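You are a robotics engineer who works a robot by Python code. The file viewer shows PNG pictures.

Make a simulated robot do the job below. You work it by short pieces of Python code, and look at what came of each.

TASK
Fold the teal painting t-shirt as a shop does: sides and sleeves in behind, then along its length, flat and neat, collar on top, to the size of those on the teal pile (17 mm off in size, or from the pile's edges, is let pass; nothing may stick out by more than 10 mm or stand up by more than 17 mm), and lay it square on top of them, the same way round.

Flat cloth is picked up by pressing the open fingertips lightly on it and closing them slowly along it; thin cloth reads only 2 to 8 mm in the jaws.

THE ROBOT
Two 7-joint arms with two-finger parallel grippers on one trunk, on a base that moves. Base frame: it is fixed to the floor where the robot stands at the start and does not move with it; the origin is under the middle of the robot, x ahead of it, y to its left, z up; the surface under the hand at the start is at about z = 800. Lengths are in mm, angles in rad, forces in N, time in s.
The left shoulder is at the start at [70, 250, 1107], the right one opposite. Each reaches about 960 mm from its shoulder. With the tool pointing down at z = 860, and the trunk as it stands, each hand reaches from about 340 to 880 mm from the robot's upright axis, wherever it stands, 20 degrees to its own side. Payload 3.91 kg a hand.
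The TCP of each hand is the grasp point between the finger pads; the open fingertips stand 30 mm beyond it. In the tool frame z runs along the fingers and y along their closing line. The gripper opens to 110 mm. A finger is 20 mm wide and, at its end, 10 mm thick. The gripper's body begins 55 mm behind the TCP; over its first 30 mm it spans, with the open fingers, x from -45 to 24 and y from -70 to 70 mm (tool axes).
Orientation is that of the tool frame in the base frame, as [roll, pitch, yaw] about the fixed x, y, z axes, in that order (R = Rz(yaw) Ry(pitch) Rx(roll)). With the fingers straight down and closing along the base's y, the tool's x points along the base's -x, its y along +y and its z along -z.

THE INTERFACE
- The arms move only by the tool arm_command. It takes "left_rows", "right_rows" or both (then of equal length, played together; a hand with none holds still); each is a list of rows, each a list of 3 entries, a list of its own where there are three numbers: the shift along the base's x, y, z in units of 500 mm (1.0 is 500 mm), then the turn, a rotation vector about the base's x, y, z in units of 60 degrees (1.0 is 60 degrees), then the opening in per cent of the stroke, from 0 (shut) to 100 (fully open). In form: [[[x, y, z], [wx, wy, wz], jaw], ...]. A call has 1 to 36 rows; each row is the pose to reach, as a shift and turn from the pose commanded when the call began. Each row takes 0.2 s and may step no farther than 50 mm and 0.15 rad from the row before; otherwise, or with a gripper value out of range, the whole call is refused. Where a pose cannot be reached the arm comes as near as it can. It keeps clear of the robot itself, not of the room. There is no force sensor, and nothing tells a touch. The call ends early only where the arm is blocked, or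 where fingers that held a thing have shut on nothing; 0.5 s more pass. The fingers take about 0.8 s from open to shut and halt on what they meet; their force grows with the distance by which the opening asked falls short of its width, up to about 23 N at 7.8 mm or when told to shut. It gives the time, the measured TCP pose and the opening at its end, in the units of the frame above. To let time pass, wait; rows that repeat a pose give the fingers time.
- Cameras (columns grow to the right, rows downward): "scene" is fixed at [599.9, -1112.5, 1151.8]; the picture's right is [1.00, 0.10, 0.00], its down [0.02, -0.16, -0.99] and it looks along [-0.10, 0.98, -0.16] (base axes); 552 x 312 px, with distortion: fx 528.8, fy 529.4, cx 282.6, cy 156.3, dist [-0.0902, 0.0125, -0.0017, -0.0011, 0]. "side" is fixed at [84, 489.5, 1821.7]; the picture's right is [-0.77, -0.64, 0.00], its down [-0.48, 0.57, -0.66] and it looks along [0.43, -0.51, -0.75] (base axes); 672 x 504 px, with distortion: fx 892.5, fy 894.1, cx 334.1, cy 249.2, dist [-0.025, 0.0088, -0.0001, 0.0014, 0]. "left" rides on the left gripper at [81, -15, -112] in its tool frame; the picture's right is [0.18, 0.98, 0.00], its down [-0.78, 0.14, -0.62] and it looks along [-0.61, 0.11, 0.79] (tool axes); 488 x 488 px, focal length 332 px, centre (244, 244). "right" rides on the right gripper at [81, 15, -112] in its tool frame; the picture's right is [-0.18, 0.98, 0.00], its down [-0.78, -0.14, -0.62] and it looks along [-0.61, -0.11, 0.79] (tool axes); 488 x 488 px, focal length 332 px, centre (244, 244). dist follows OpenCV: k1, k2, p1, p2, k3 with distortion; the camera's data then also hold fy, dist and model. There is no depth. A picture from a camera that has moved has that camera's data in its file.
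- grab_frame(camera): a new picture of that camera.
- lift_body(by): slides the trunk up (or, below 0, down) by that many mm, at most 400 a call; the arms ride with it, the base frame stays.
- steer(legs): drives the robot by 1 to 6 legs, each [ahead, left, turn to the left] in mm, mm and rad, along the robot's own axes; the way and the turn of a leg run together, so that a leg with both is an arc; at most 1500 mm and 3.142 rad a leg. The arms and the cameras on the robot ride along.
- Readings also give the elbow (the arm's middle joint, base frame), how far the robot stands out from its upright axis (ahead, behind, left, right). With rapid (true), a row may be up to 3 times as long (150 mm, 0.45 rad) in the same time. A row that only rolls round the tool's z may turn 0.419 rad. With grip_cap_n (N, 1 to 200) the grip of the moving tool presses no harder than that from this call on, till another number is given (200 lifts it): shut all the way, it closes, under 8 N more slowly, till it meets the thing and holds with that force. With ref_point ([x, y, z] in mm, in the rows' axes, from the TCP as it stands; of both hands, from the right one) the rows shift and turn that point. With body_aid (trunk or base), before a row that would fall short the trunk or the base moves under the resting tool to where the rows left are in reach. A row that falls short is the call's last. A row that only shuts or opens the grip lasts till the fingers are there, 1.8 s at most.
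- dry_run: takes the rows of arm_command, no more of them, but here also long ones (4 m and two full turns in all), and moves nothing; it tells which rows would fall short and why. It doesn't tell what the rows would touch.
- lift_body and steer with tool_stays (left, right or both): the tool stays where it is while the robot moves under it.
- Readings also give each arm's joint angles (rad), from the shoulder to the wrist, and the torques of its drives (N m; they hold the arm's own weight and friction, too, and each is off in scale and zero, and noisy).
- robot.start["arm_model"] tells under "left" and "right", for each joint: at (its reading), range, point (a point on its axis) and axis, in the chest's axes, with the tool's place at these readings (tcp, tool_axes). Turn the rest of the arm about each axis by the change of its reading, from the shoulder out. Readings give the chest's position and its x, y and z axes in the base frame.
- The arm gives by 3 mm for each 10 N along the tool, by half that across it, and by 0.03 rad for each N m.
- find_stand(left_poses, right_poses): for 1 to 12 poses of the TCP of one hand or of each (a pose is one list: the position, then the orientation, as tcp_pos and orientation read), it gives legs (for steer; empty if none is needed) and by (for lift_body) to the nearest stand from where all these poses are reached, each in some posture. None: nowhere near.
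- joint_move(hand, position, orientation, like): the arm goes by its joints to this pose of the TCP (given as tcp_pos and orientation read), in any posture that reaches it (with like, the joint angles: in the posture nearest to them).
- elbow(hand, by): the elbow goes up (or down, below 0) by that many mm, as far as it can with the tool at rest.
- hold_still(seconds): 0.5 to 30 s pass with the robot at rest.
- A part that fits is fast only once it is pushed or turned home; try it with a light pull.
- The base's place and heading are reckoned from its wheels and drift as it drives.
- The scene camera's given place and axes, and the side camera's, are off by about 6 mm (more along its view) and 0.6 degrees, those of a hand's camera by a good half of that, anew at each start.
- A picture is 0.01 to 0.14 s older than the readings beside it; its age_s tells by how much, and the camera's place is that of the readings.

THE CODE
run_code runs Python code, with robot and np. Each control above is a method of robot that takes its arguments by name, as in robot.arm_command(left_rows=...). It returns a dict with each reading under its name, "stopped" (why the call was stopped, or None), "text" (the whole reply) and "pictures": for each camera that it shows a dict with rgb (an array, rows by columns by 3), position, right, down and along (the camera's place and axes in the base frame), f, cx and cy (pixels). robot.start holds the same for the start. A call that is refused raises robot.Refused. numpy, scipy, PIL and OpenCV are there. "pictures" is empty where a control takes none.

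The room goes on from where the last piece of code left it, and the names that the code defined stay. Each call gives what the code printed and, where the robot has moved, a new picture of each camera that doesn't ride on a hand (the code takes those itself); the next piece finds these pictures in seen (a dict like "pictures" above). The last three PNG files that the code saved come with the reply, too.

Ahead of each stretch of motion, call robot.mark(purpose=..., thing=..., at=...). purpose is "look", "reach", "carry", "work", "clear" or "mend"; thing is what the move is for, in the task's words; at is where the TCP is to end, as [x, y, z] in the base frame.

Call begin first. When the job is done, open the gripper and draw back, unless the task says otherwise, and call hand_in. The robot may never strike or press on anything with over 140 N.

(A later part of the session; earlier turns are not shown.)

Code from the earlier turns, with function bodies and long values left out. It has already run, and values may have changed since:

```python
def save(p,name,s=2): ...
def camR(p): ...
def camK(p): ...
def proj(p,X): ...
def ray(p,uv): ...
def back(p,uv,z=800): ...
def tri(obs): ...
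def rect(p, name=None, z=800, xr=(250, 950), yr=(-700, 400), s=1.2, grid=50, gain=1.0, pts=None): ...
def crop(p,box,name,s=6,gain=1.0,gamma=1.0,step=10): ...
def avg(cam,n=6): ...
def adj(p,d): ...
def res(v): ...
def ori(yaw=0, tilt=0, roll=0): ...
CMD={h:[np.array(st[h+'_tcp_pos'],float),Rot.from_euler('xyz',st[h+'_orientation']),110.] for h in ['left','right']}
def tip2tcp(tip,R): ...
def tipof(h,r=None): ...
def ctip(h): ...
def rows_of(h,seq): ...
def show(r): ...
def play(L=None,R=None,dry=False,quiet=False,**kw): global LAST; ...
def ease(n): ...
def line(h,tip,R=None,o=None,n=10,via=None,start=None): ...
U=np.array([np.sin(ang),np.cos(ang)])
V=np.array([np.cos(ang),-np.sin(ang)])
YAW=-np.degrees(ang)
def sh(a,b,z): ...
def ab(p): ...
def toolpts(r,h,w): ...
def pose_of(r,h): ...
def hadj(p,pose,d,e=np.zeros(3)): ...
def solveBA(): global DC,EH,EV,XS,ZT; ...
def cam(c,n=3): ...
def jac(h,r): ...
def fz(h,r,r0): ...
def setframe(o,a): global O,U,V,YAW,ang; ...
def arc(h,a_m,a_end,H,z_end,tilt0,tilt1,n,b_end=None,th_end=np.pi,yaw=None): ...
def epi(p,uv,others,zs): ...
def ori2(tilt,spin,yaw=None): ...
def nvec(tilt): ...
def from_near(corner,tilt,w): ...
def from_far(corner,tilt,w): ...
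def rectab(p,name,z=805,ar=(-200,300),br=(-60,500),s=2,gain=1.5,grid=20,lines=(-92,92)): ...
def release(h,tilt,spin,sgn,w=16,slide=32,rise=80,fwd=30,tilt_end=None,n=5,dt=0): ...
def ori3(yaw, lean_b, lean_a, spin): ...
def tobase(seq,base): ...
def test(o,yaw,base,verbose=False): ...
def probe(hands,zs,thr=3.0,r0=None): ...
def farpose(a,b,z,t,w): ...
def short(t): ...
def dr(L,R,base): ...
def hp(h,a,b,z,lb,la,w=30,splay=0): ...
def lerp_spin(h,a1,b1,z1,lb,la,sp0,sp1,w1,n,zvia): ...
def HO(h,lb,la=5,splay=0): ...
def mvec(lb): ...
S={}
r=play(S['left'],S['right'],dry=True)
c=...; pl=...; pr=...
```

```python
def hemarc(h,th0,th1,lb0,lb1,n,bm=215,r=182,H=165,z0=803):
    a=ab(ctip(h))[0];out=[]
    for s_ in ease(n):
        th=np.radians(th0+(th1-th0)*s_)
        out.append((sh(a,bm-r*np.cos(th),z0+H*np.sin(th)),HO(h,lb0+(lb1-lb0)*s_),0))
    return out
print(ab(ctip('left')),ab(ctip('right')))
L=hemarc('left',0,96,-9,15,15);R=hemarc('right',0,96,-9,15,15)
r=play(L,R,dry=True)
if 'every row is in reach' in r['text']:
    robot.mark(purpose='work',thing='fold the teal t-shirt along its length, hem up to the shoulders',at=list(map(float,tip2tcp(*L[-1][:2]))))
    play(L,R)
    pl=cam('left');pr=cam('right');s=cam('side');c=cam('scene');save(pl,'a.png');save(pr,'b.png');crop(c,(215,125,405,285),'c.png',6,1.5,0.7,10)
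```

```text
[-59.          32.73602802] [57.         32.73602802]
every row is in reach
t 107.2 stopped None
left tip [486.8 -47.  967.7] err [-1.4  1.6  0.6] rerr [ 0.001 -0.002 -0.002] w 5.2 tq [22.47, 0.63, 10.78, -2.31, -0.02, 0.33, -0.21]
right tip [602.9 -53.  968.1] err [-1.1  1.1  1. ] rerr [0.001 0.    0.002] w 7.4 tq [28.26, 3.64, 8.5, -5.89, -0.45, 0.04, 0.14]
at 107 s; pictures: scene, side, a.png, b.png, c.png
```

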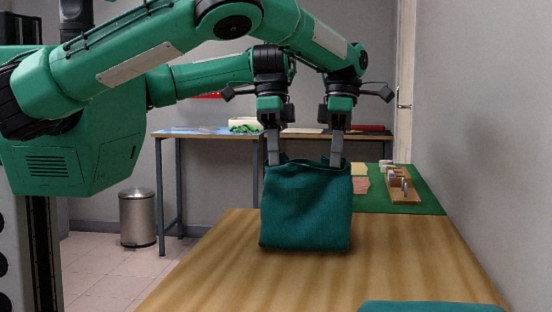

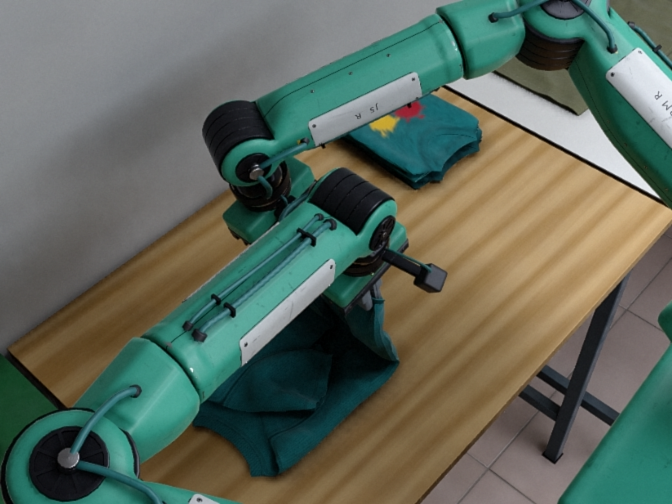

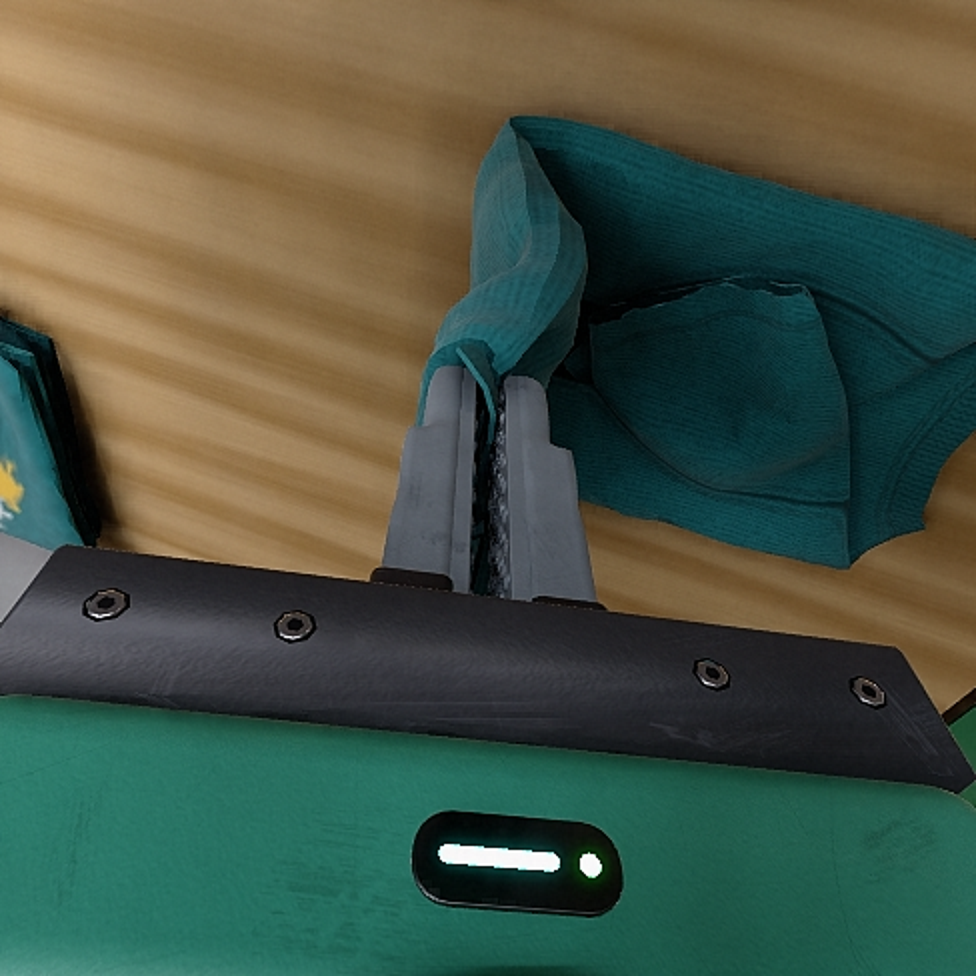

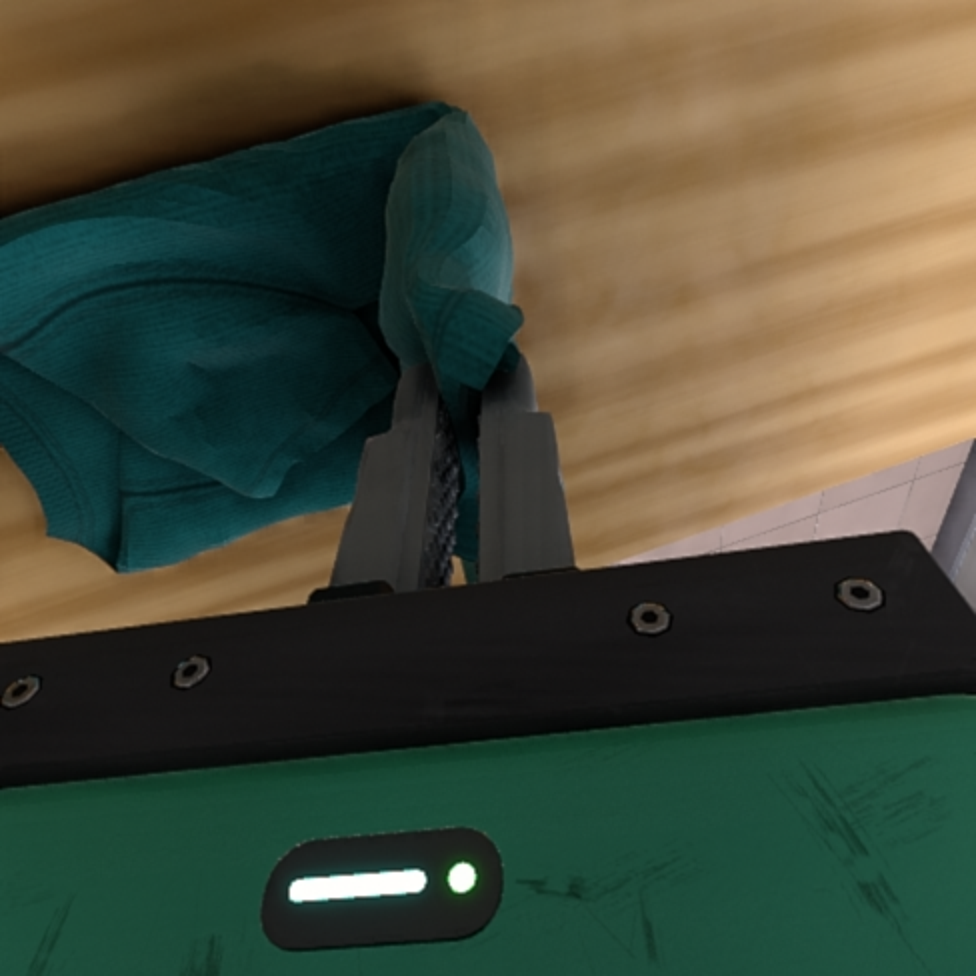

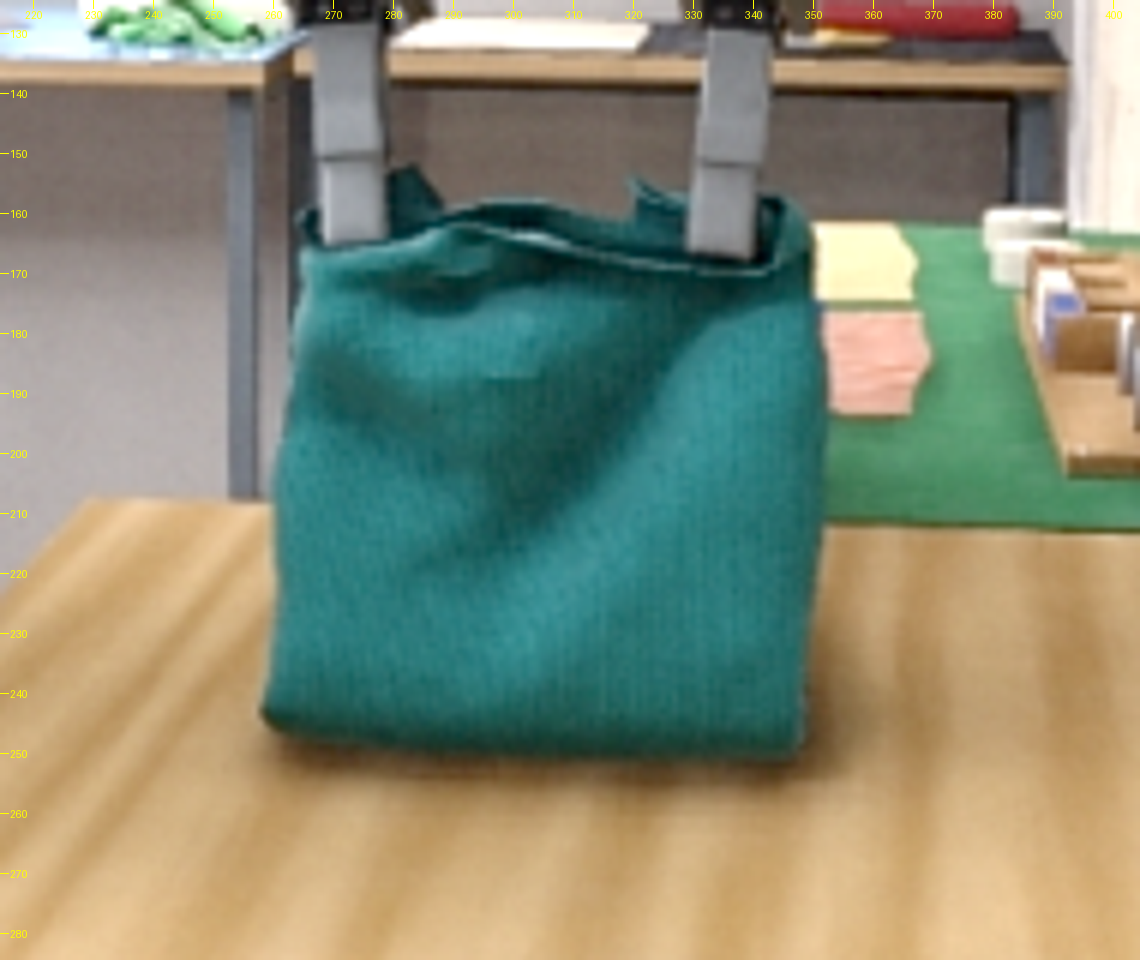

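```python
print('before',ab(back(pr,(24,268),802)),ab(back(pl,(462,265),802)),ab(back(s,(191,423),802)),ab(back(s,(251,477),802)))
robot.mark(purpose='work',thing='fold the teal t-shirt along its length, stepping left under the hands',at=list(map(float,CMD['left'][0])))
r=robot.steer(legs=[[0,175,0]],tool_stays='both');LAST=r
print(r['text']);show(r)
pl=cam('left');pr=cam('right');s=cam('side');c=cam('scene');save(pl,'a.png');save(pr,'b.png')
```

```text
before [-63.31971047 445.67097314] [ 49.8069572  449.41312577] [ 54.29948319 443.72057999] [-58.77623472 443.70937221]
t: 111.5
left_tcp_pos: [484.9, -38.4, 996.2]
left_orientation: [-2.881, 0.085, 3.117]
left_grip_width: 5.2
left_joint angles: [1.784, -0.063, -1.597, 1.552, 1.689, -1.274, 1.585]
left_joint torques: [21.81, 3.9, 10.86, -1.36, -0.15, 0.38, -0.12]
left_elbow: [459.0, 383.0, 1190.8]
right_tcp_pos: [606.1, -43.8, 996.0]
right_orientation: [2.883, 0.084, -0.064]
right_grip_width: 7.4
right_joint angles: [2.059, 0.555, -2.084, 1.621, -1.243, 1.59, 0.974]
right_joint torques: [25.96, -1.17, 9.34, -5.72, -0.4, 0.02, 0.22]
right_elbow: [383.2, -268.9, 1262.0]
trunk travel left (down, up): [-542.0, 398.0]
robot x, y, heading: [-0.7, 180.7, -0.001]
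stands out: [730.0, 290.0, 310.0, 530.0]
chest position: [4.4, 175.6, 1107.0]
chest axes: [[1.0, 0.0017, -0.0043], [-0.0017, 1.0, 0.0015], [0.0043, -0.0015, 1.0]]
t 111.5 stopped None
left tip [487.2 -46.2 967.3] err [-1.   2.4  0.2] rerr [ 0.002 -0.001 -0.   ] w 5.2 tq [21.81, 3.9, 10.86, -1.36, -0.15, 0.38, -0.12]
right tip [603.2 -51.3 967.1] err [-0.9  2.8  0. ] rerr [ 0.004 -0.001  0.004] w 7.4 tq [25.96, -1.17, 9.34, -5.72, -0.4, 0.02, 0.22]
at 119 s; pictures: scene, side, a.png, b.png
```

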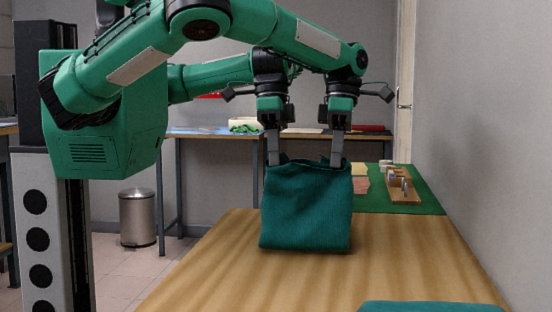

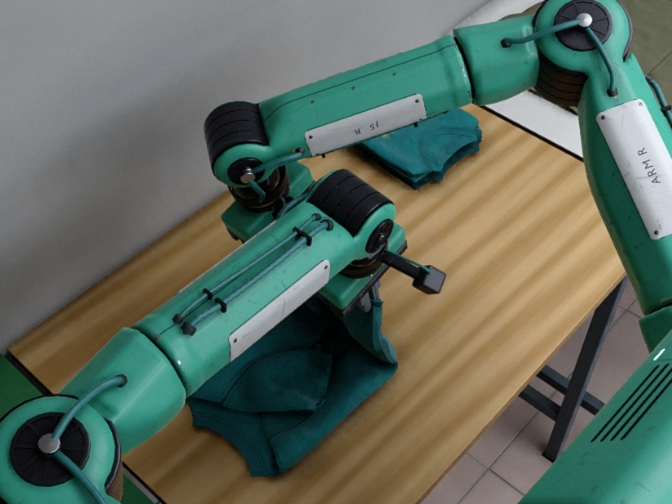

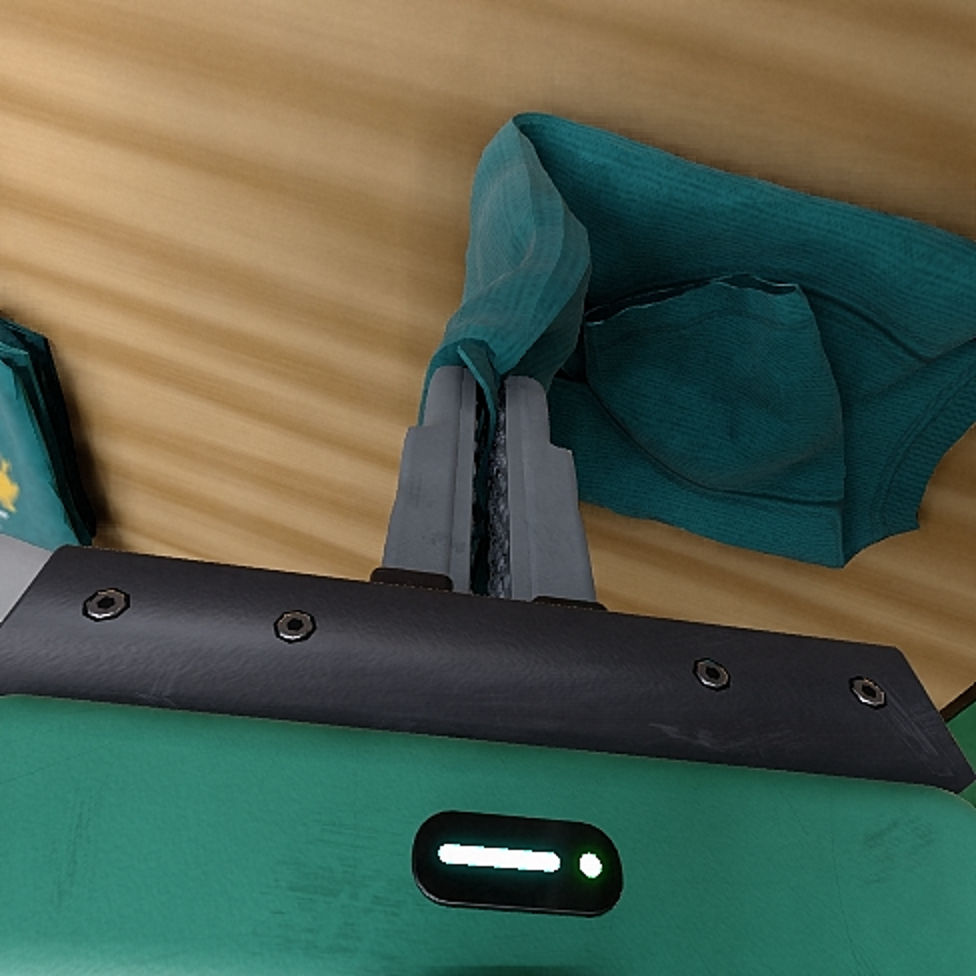

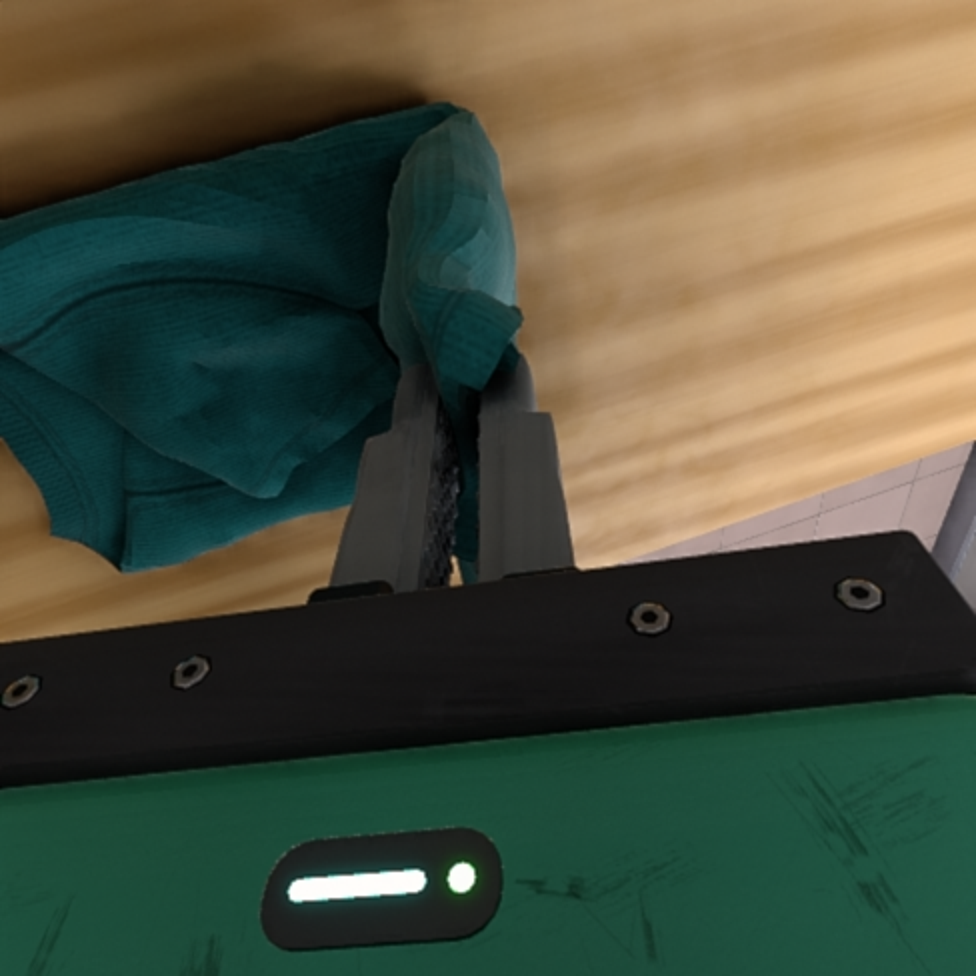

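```python
for h in CMD:
    R_=CMD[h][1];CMD[h][0]=tip2tcp(tipof(h)-np.array([-1,0.8,0.6]),R_)
print('kink',ab(back(pl,(258,58),810)),ab(back(pr,(226,52),810)),ab(back(s,(398,362),810)))
def hemdown(h,a1,n=13):
    p0=ctip(h);a0,b0=ab(p0);out=[]
    for s_ in ease(n):
        th=np.radians(96+(170-96)*s_)
        out.append((sh(a0+(a1-a0)*s_,b0-19+(172-(172-182)*(1-s_))*(-np.cos(th)),803+165*np.sin(th)+4*s_),HO(h,15+33*s_,5-3*s_,5*s_),0))
    return out
L=hemdown('left',-60);R=hemdown('right',57)
print(ab(L[0][0]),ab(L[-1][0]),L[-1][0][2])
r=play(L,R,dry=True)
if 'every row is in reach' in r['text']:
    robot.mark(purpose='work',thing='lay the hem of the teal t-shirt on its shoulders',at=list(map(float,tip2tcp(*L[-1][:2]))))
    play(L,R)
    pl=cam('left');pr=cam('right');s=cam('side');c=cam('scene');save(pl,'a.png');save(pr,'b.png');rectab(s,'c.png',z=812,ar=(-130,140),br=(150,500),s=3,lines=(-90,91),gain=1.7)
```

```text
kink [-87.2190964 200.492311 ] [ 82.80480864 199.06874893] [-86.02161458 191.49498412]
[-59.13419712 246.52066686] [-60.         386.04232568] 835.6519493150435
every row is in reach
t 127.1 stopped None
left tip [493.8 105.2 836.7] err [-0.5  1.9  1.1] rerr [0.    0.    0.002] w 5.2 tq [21.06, 0.31, 10.49, 2.38, 0.01, 0.73, -0.28]
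right tip [610.4  99.9 836.3] err [-0.8  1.8  0.6] rerr [ 0.002 -0.     0.009] w 7.0 tq [30.01, 3.75, 6.05, -5.67, -0.58, 0.43, 0.16]
at 130 s; pictures: scene, side, a.png, b.png, c.png
```

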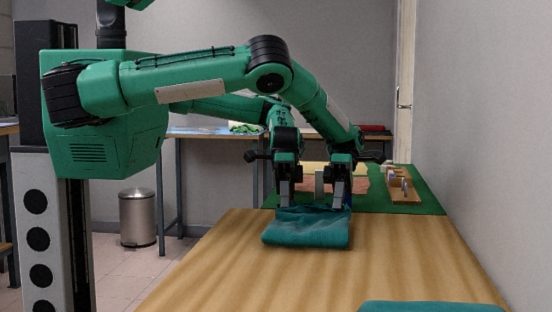

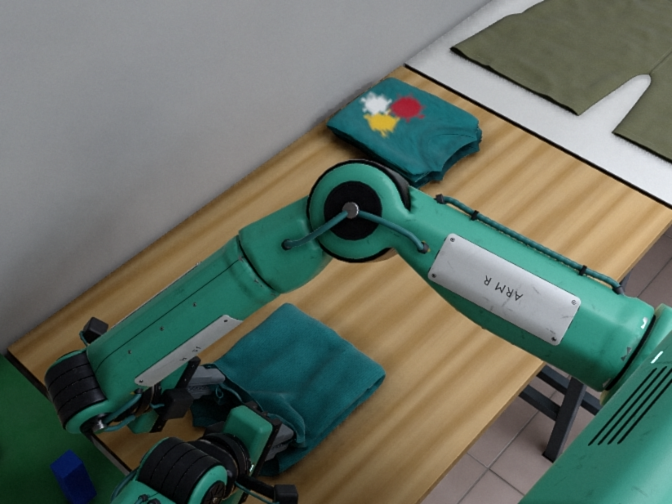

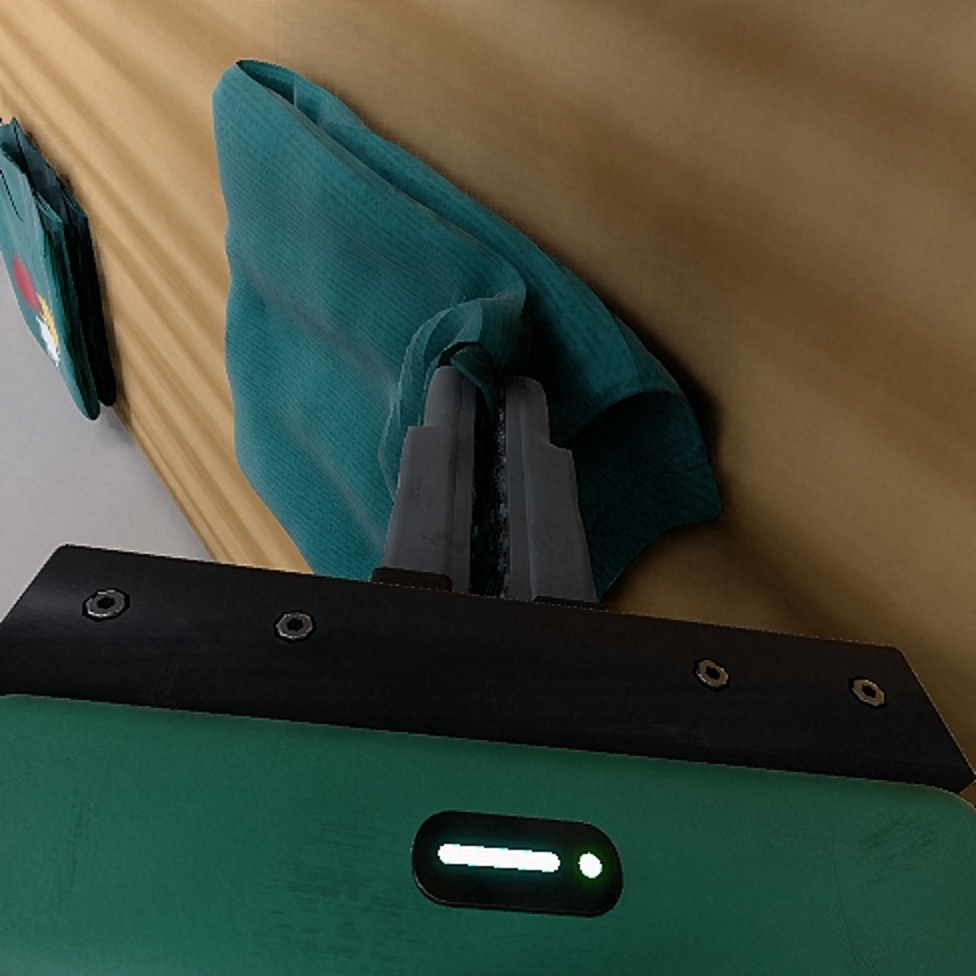

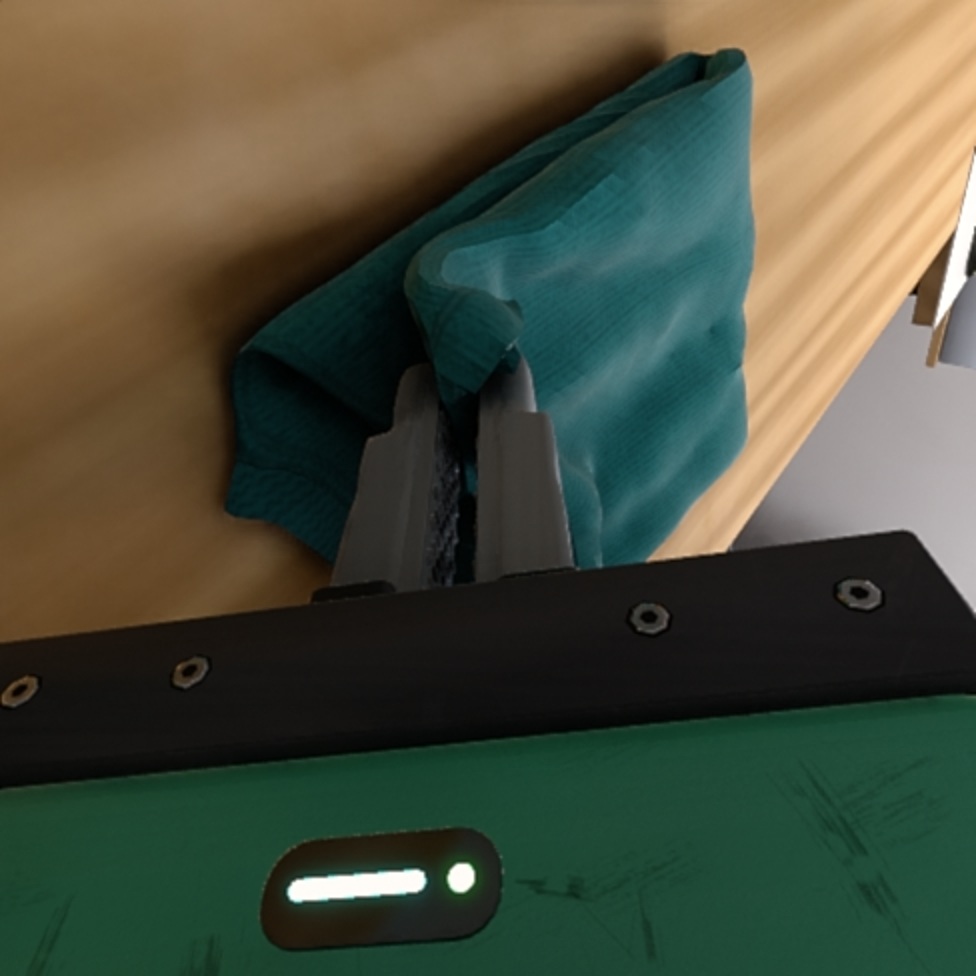

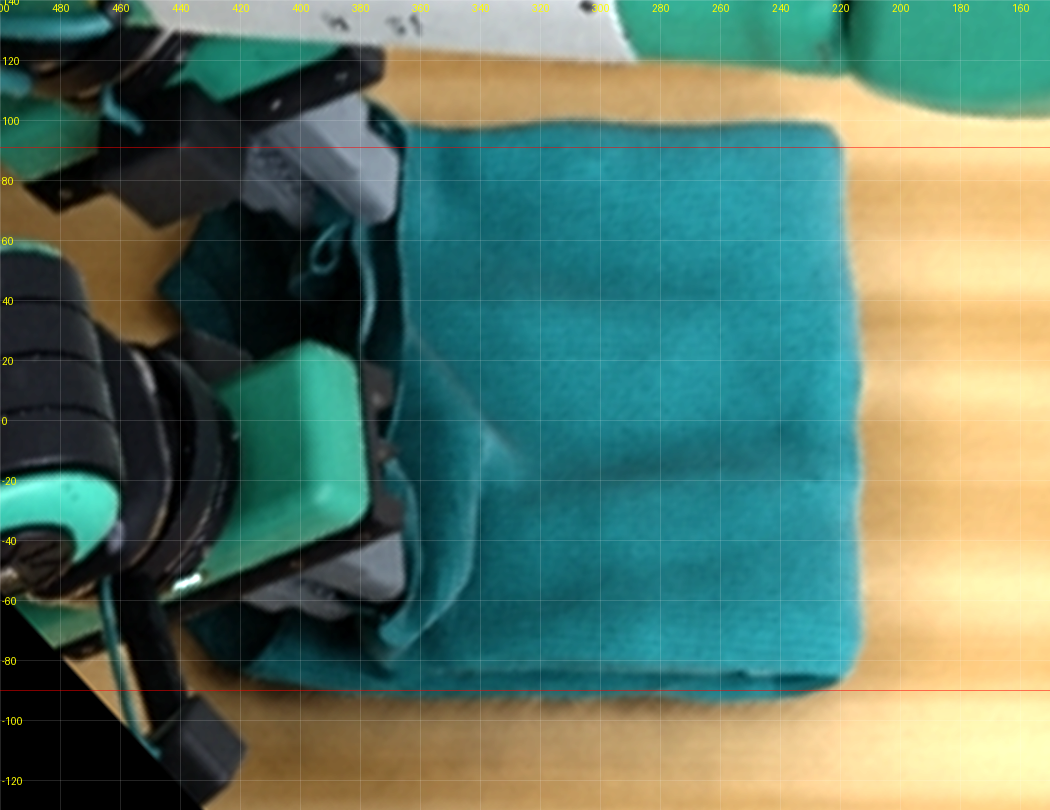

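```python
crop(c,(245,195,365,265),'a.png',10,1.6,0.7,10)
crop(s,(180,290,400,490),'b.png',5,1.8,0.8,20)
for n,o in [('near fold corner',[(s,(385,375)),(c,(261.5,238)),(pl,(116,32))]),('far fold corner',[(s,(288,303.5)),(c,(348,242)),(pr,(368,26))])]:
    X,e=tri([(p,np.array(u,float)) for p,u in o]);print(n,ab(X).round(1),X[2].round(1),e)
print('collar tips',ab(back(pl,(361,256),802)).round(1),ab(back(pr,(113,255),802)).round(1),ab(back(s,(191,423),802)).round(1))
print('shoulder',ab(back(pl,(340,196),810)).round(1),ab(back(pr,(119,176),810)).round(1))
```

```text
near fold corner [-87.4 221.5] 817.6 [array([-0.3, -1.9]), array([ 0.2, -0.7]), array([ 4.3, -2.8])]
far fold corner [ 87.2 225.3] 818.4 [array([1.9, 1. ]), array([-1.6, -2. ]), array([-3.9, -9.9])]
collar tips [-57.3 443.4] [ 50.  443.8] [ 54.3 443.7]
shoulder [-81.7 421.8] [ 84.8 424.7]
at 130 s; pictures: a.png, b.png
```

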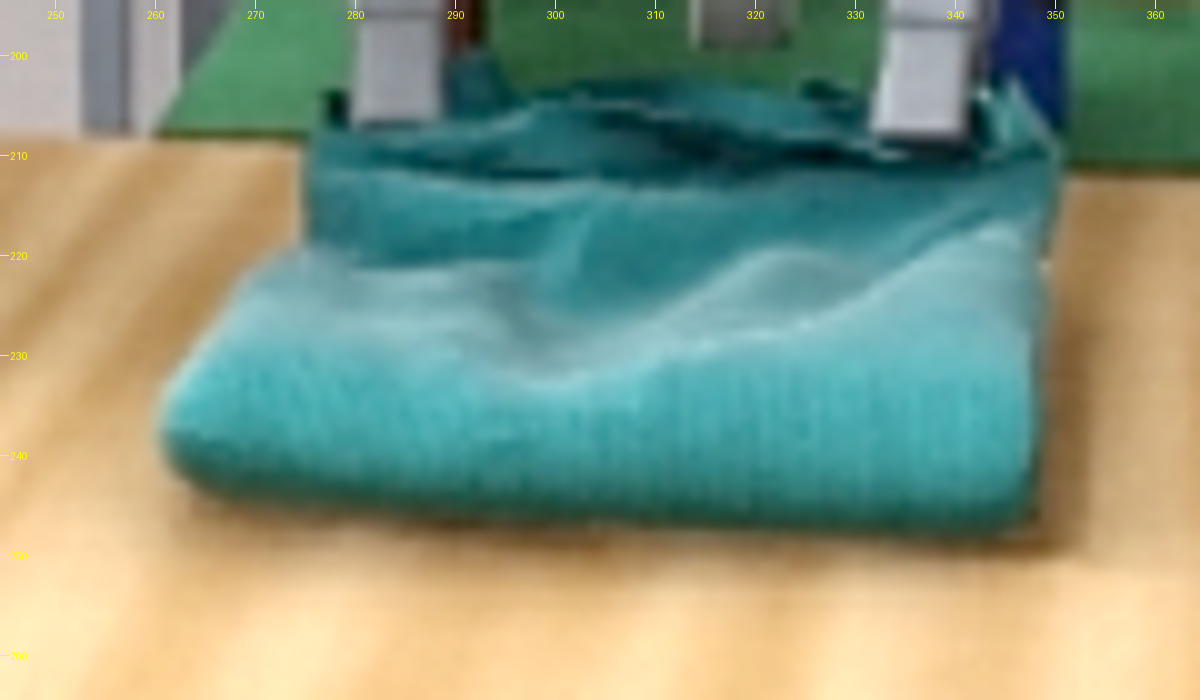

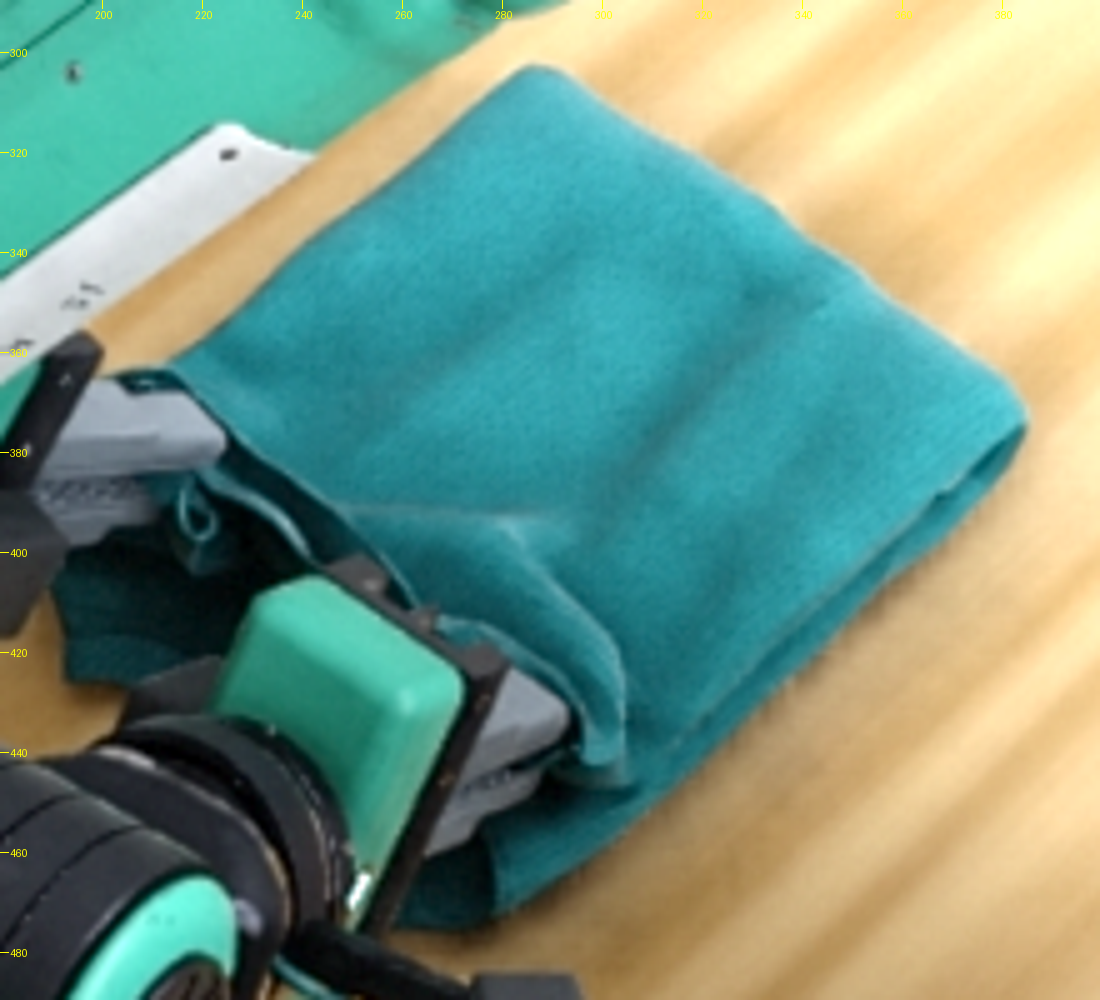

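```python
S={}
for h,a in [('left',-60),('right',57)]:
    S[h]=[(sh(a,b,z),HO(h,lb,2,5),w) for b,z,lb,w in [(388,834,48,0),(389.5,833,48,13),(391,833,48,18),(399,833,48,18),(412,833,48,18),(428,834,48,18),(443,836,48,18),(452,839,47,20)]]
r=play(S['left'],S['right'],dry=True)
if 'every row is in reach' in r['text']:
    robot.mark(purpose='clear',thing='let go of the hem of the teal t-shirt',at=list(map(float,tip2tcp(*S['left'][-1][:2]))))
    play(S['left'],S['right'])
    pl=cam('left');pr=cam('right');s=cam('side');c=cam('scene');save(pl,'a.png');save(pr,'b.png');crop(s,(160,290,400,500),'c.png',5,1.8,0.8,20)
```

```text
every row is in reach
t 132.9 stopped None
left tip [496.5 170.6 840.3] err [-0.9  1.5  1.3] rerr [ 0. -0. -0.] w 18.1 tq [19.33, 1.58, 10.68, 2.32, 0.17, 0.69, -0.13]
right tip [613.  166.1 839.7] err [-1.3  2.4  0.7] rerr [-0.001 -0.001  0.002] w 21.1 tq [29.8, 3.95, 5.65, -6.17, -0.52, 0.42, 0.2]
at 133 s; pictures: scene, side, a.png, b.png, c.png
```

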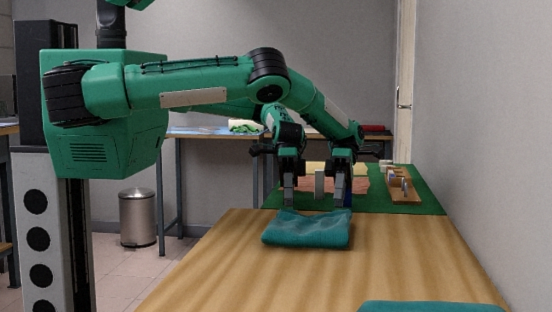

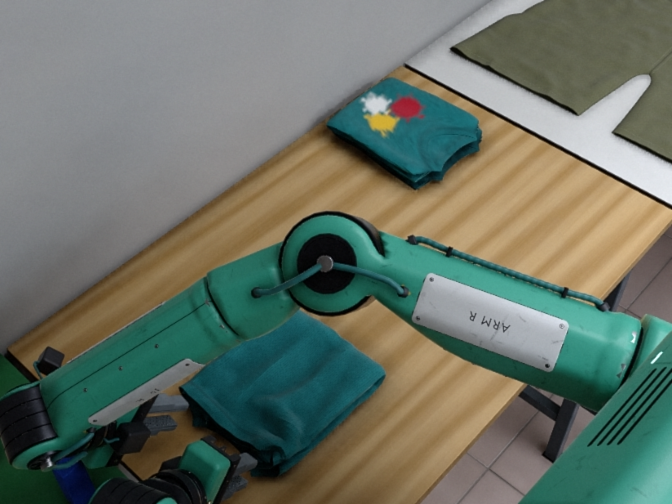

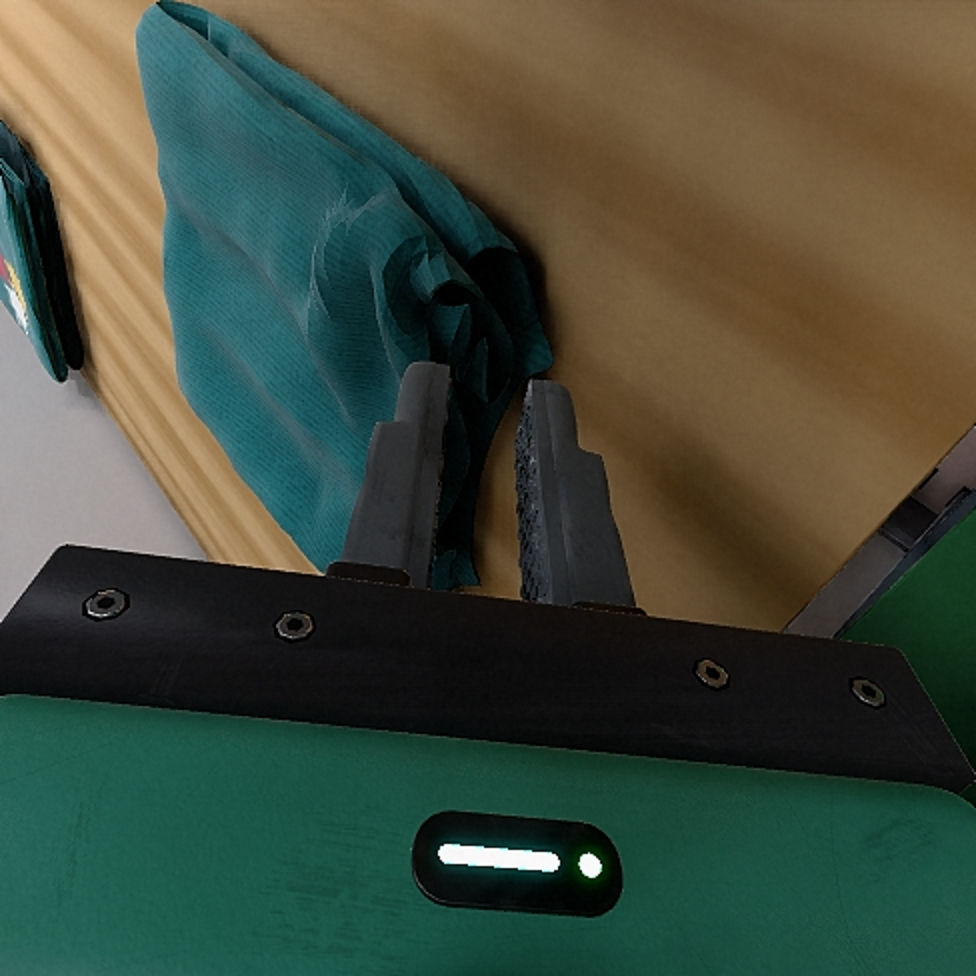

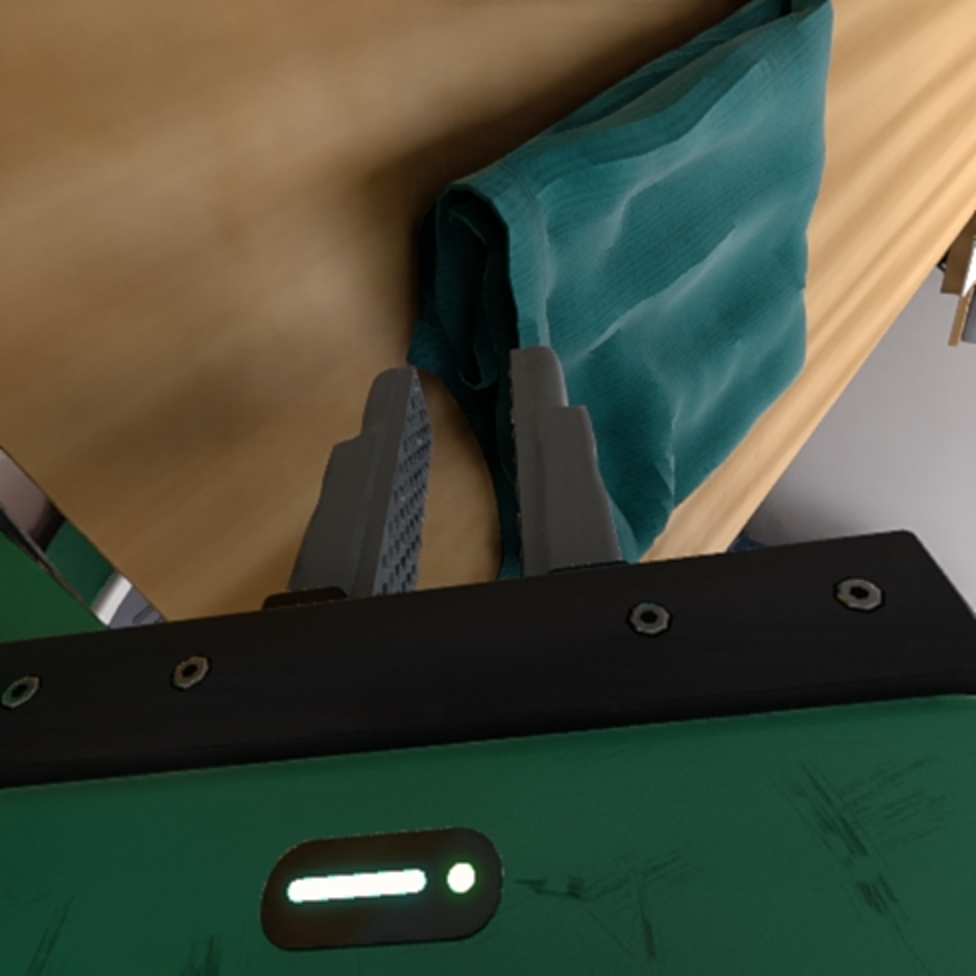

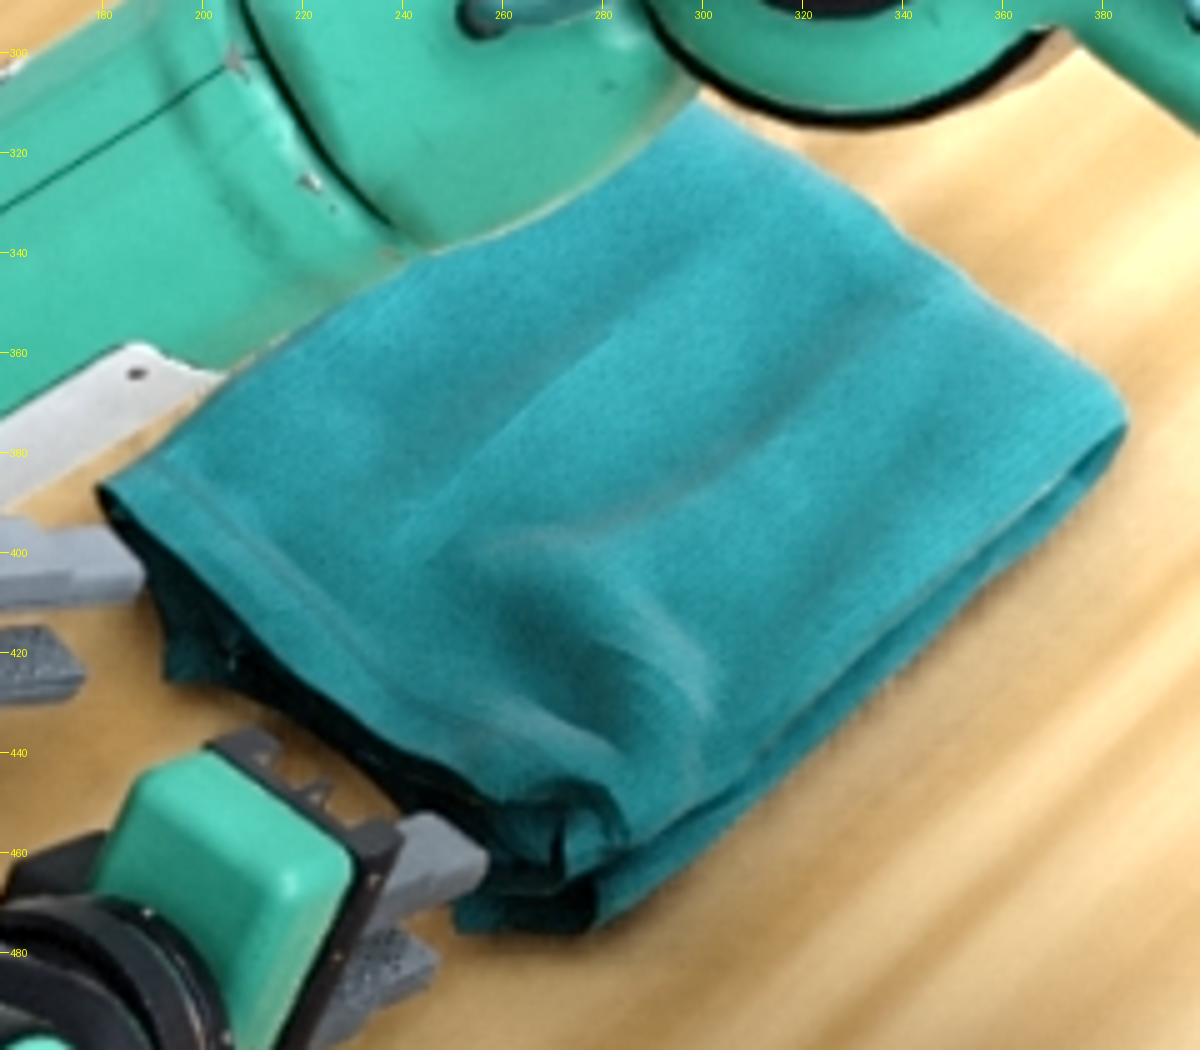

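```python
pl=cam('left',6);pr=cam('right',6);s=cam('side',6);c=cam('scene',5)
PB=dict(left=pl,right=pr,side=s,scene=c)
def cropr(p,box,name,s_,gain,gamma,rot):
    crop(p,box,name,s_,gain,gamma,10)
crop(pl,(140,70,300,220),'a.png',7,2.0,0.55,10)
crop(pr,(185,70,305,220),'b.png',7,2.0,0.55,10)
crop(s,(170,370,320,490),'c.png',8,2.2,0.55,10)
```

```text
at 133 s; pictures: a.png, b.png, c.png
```

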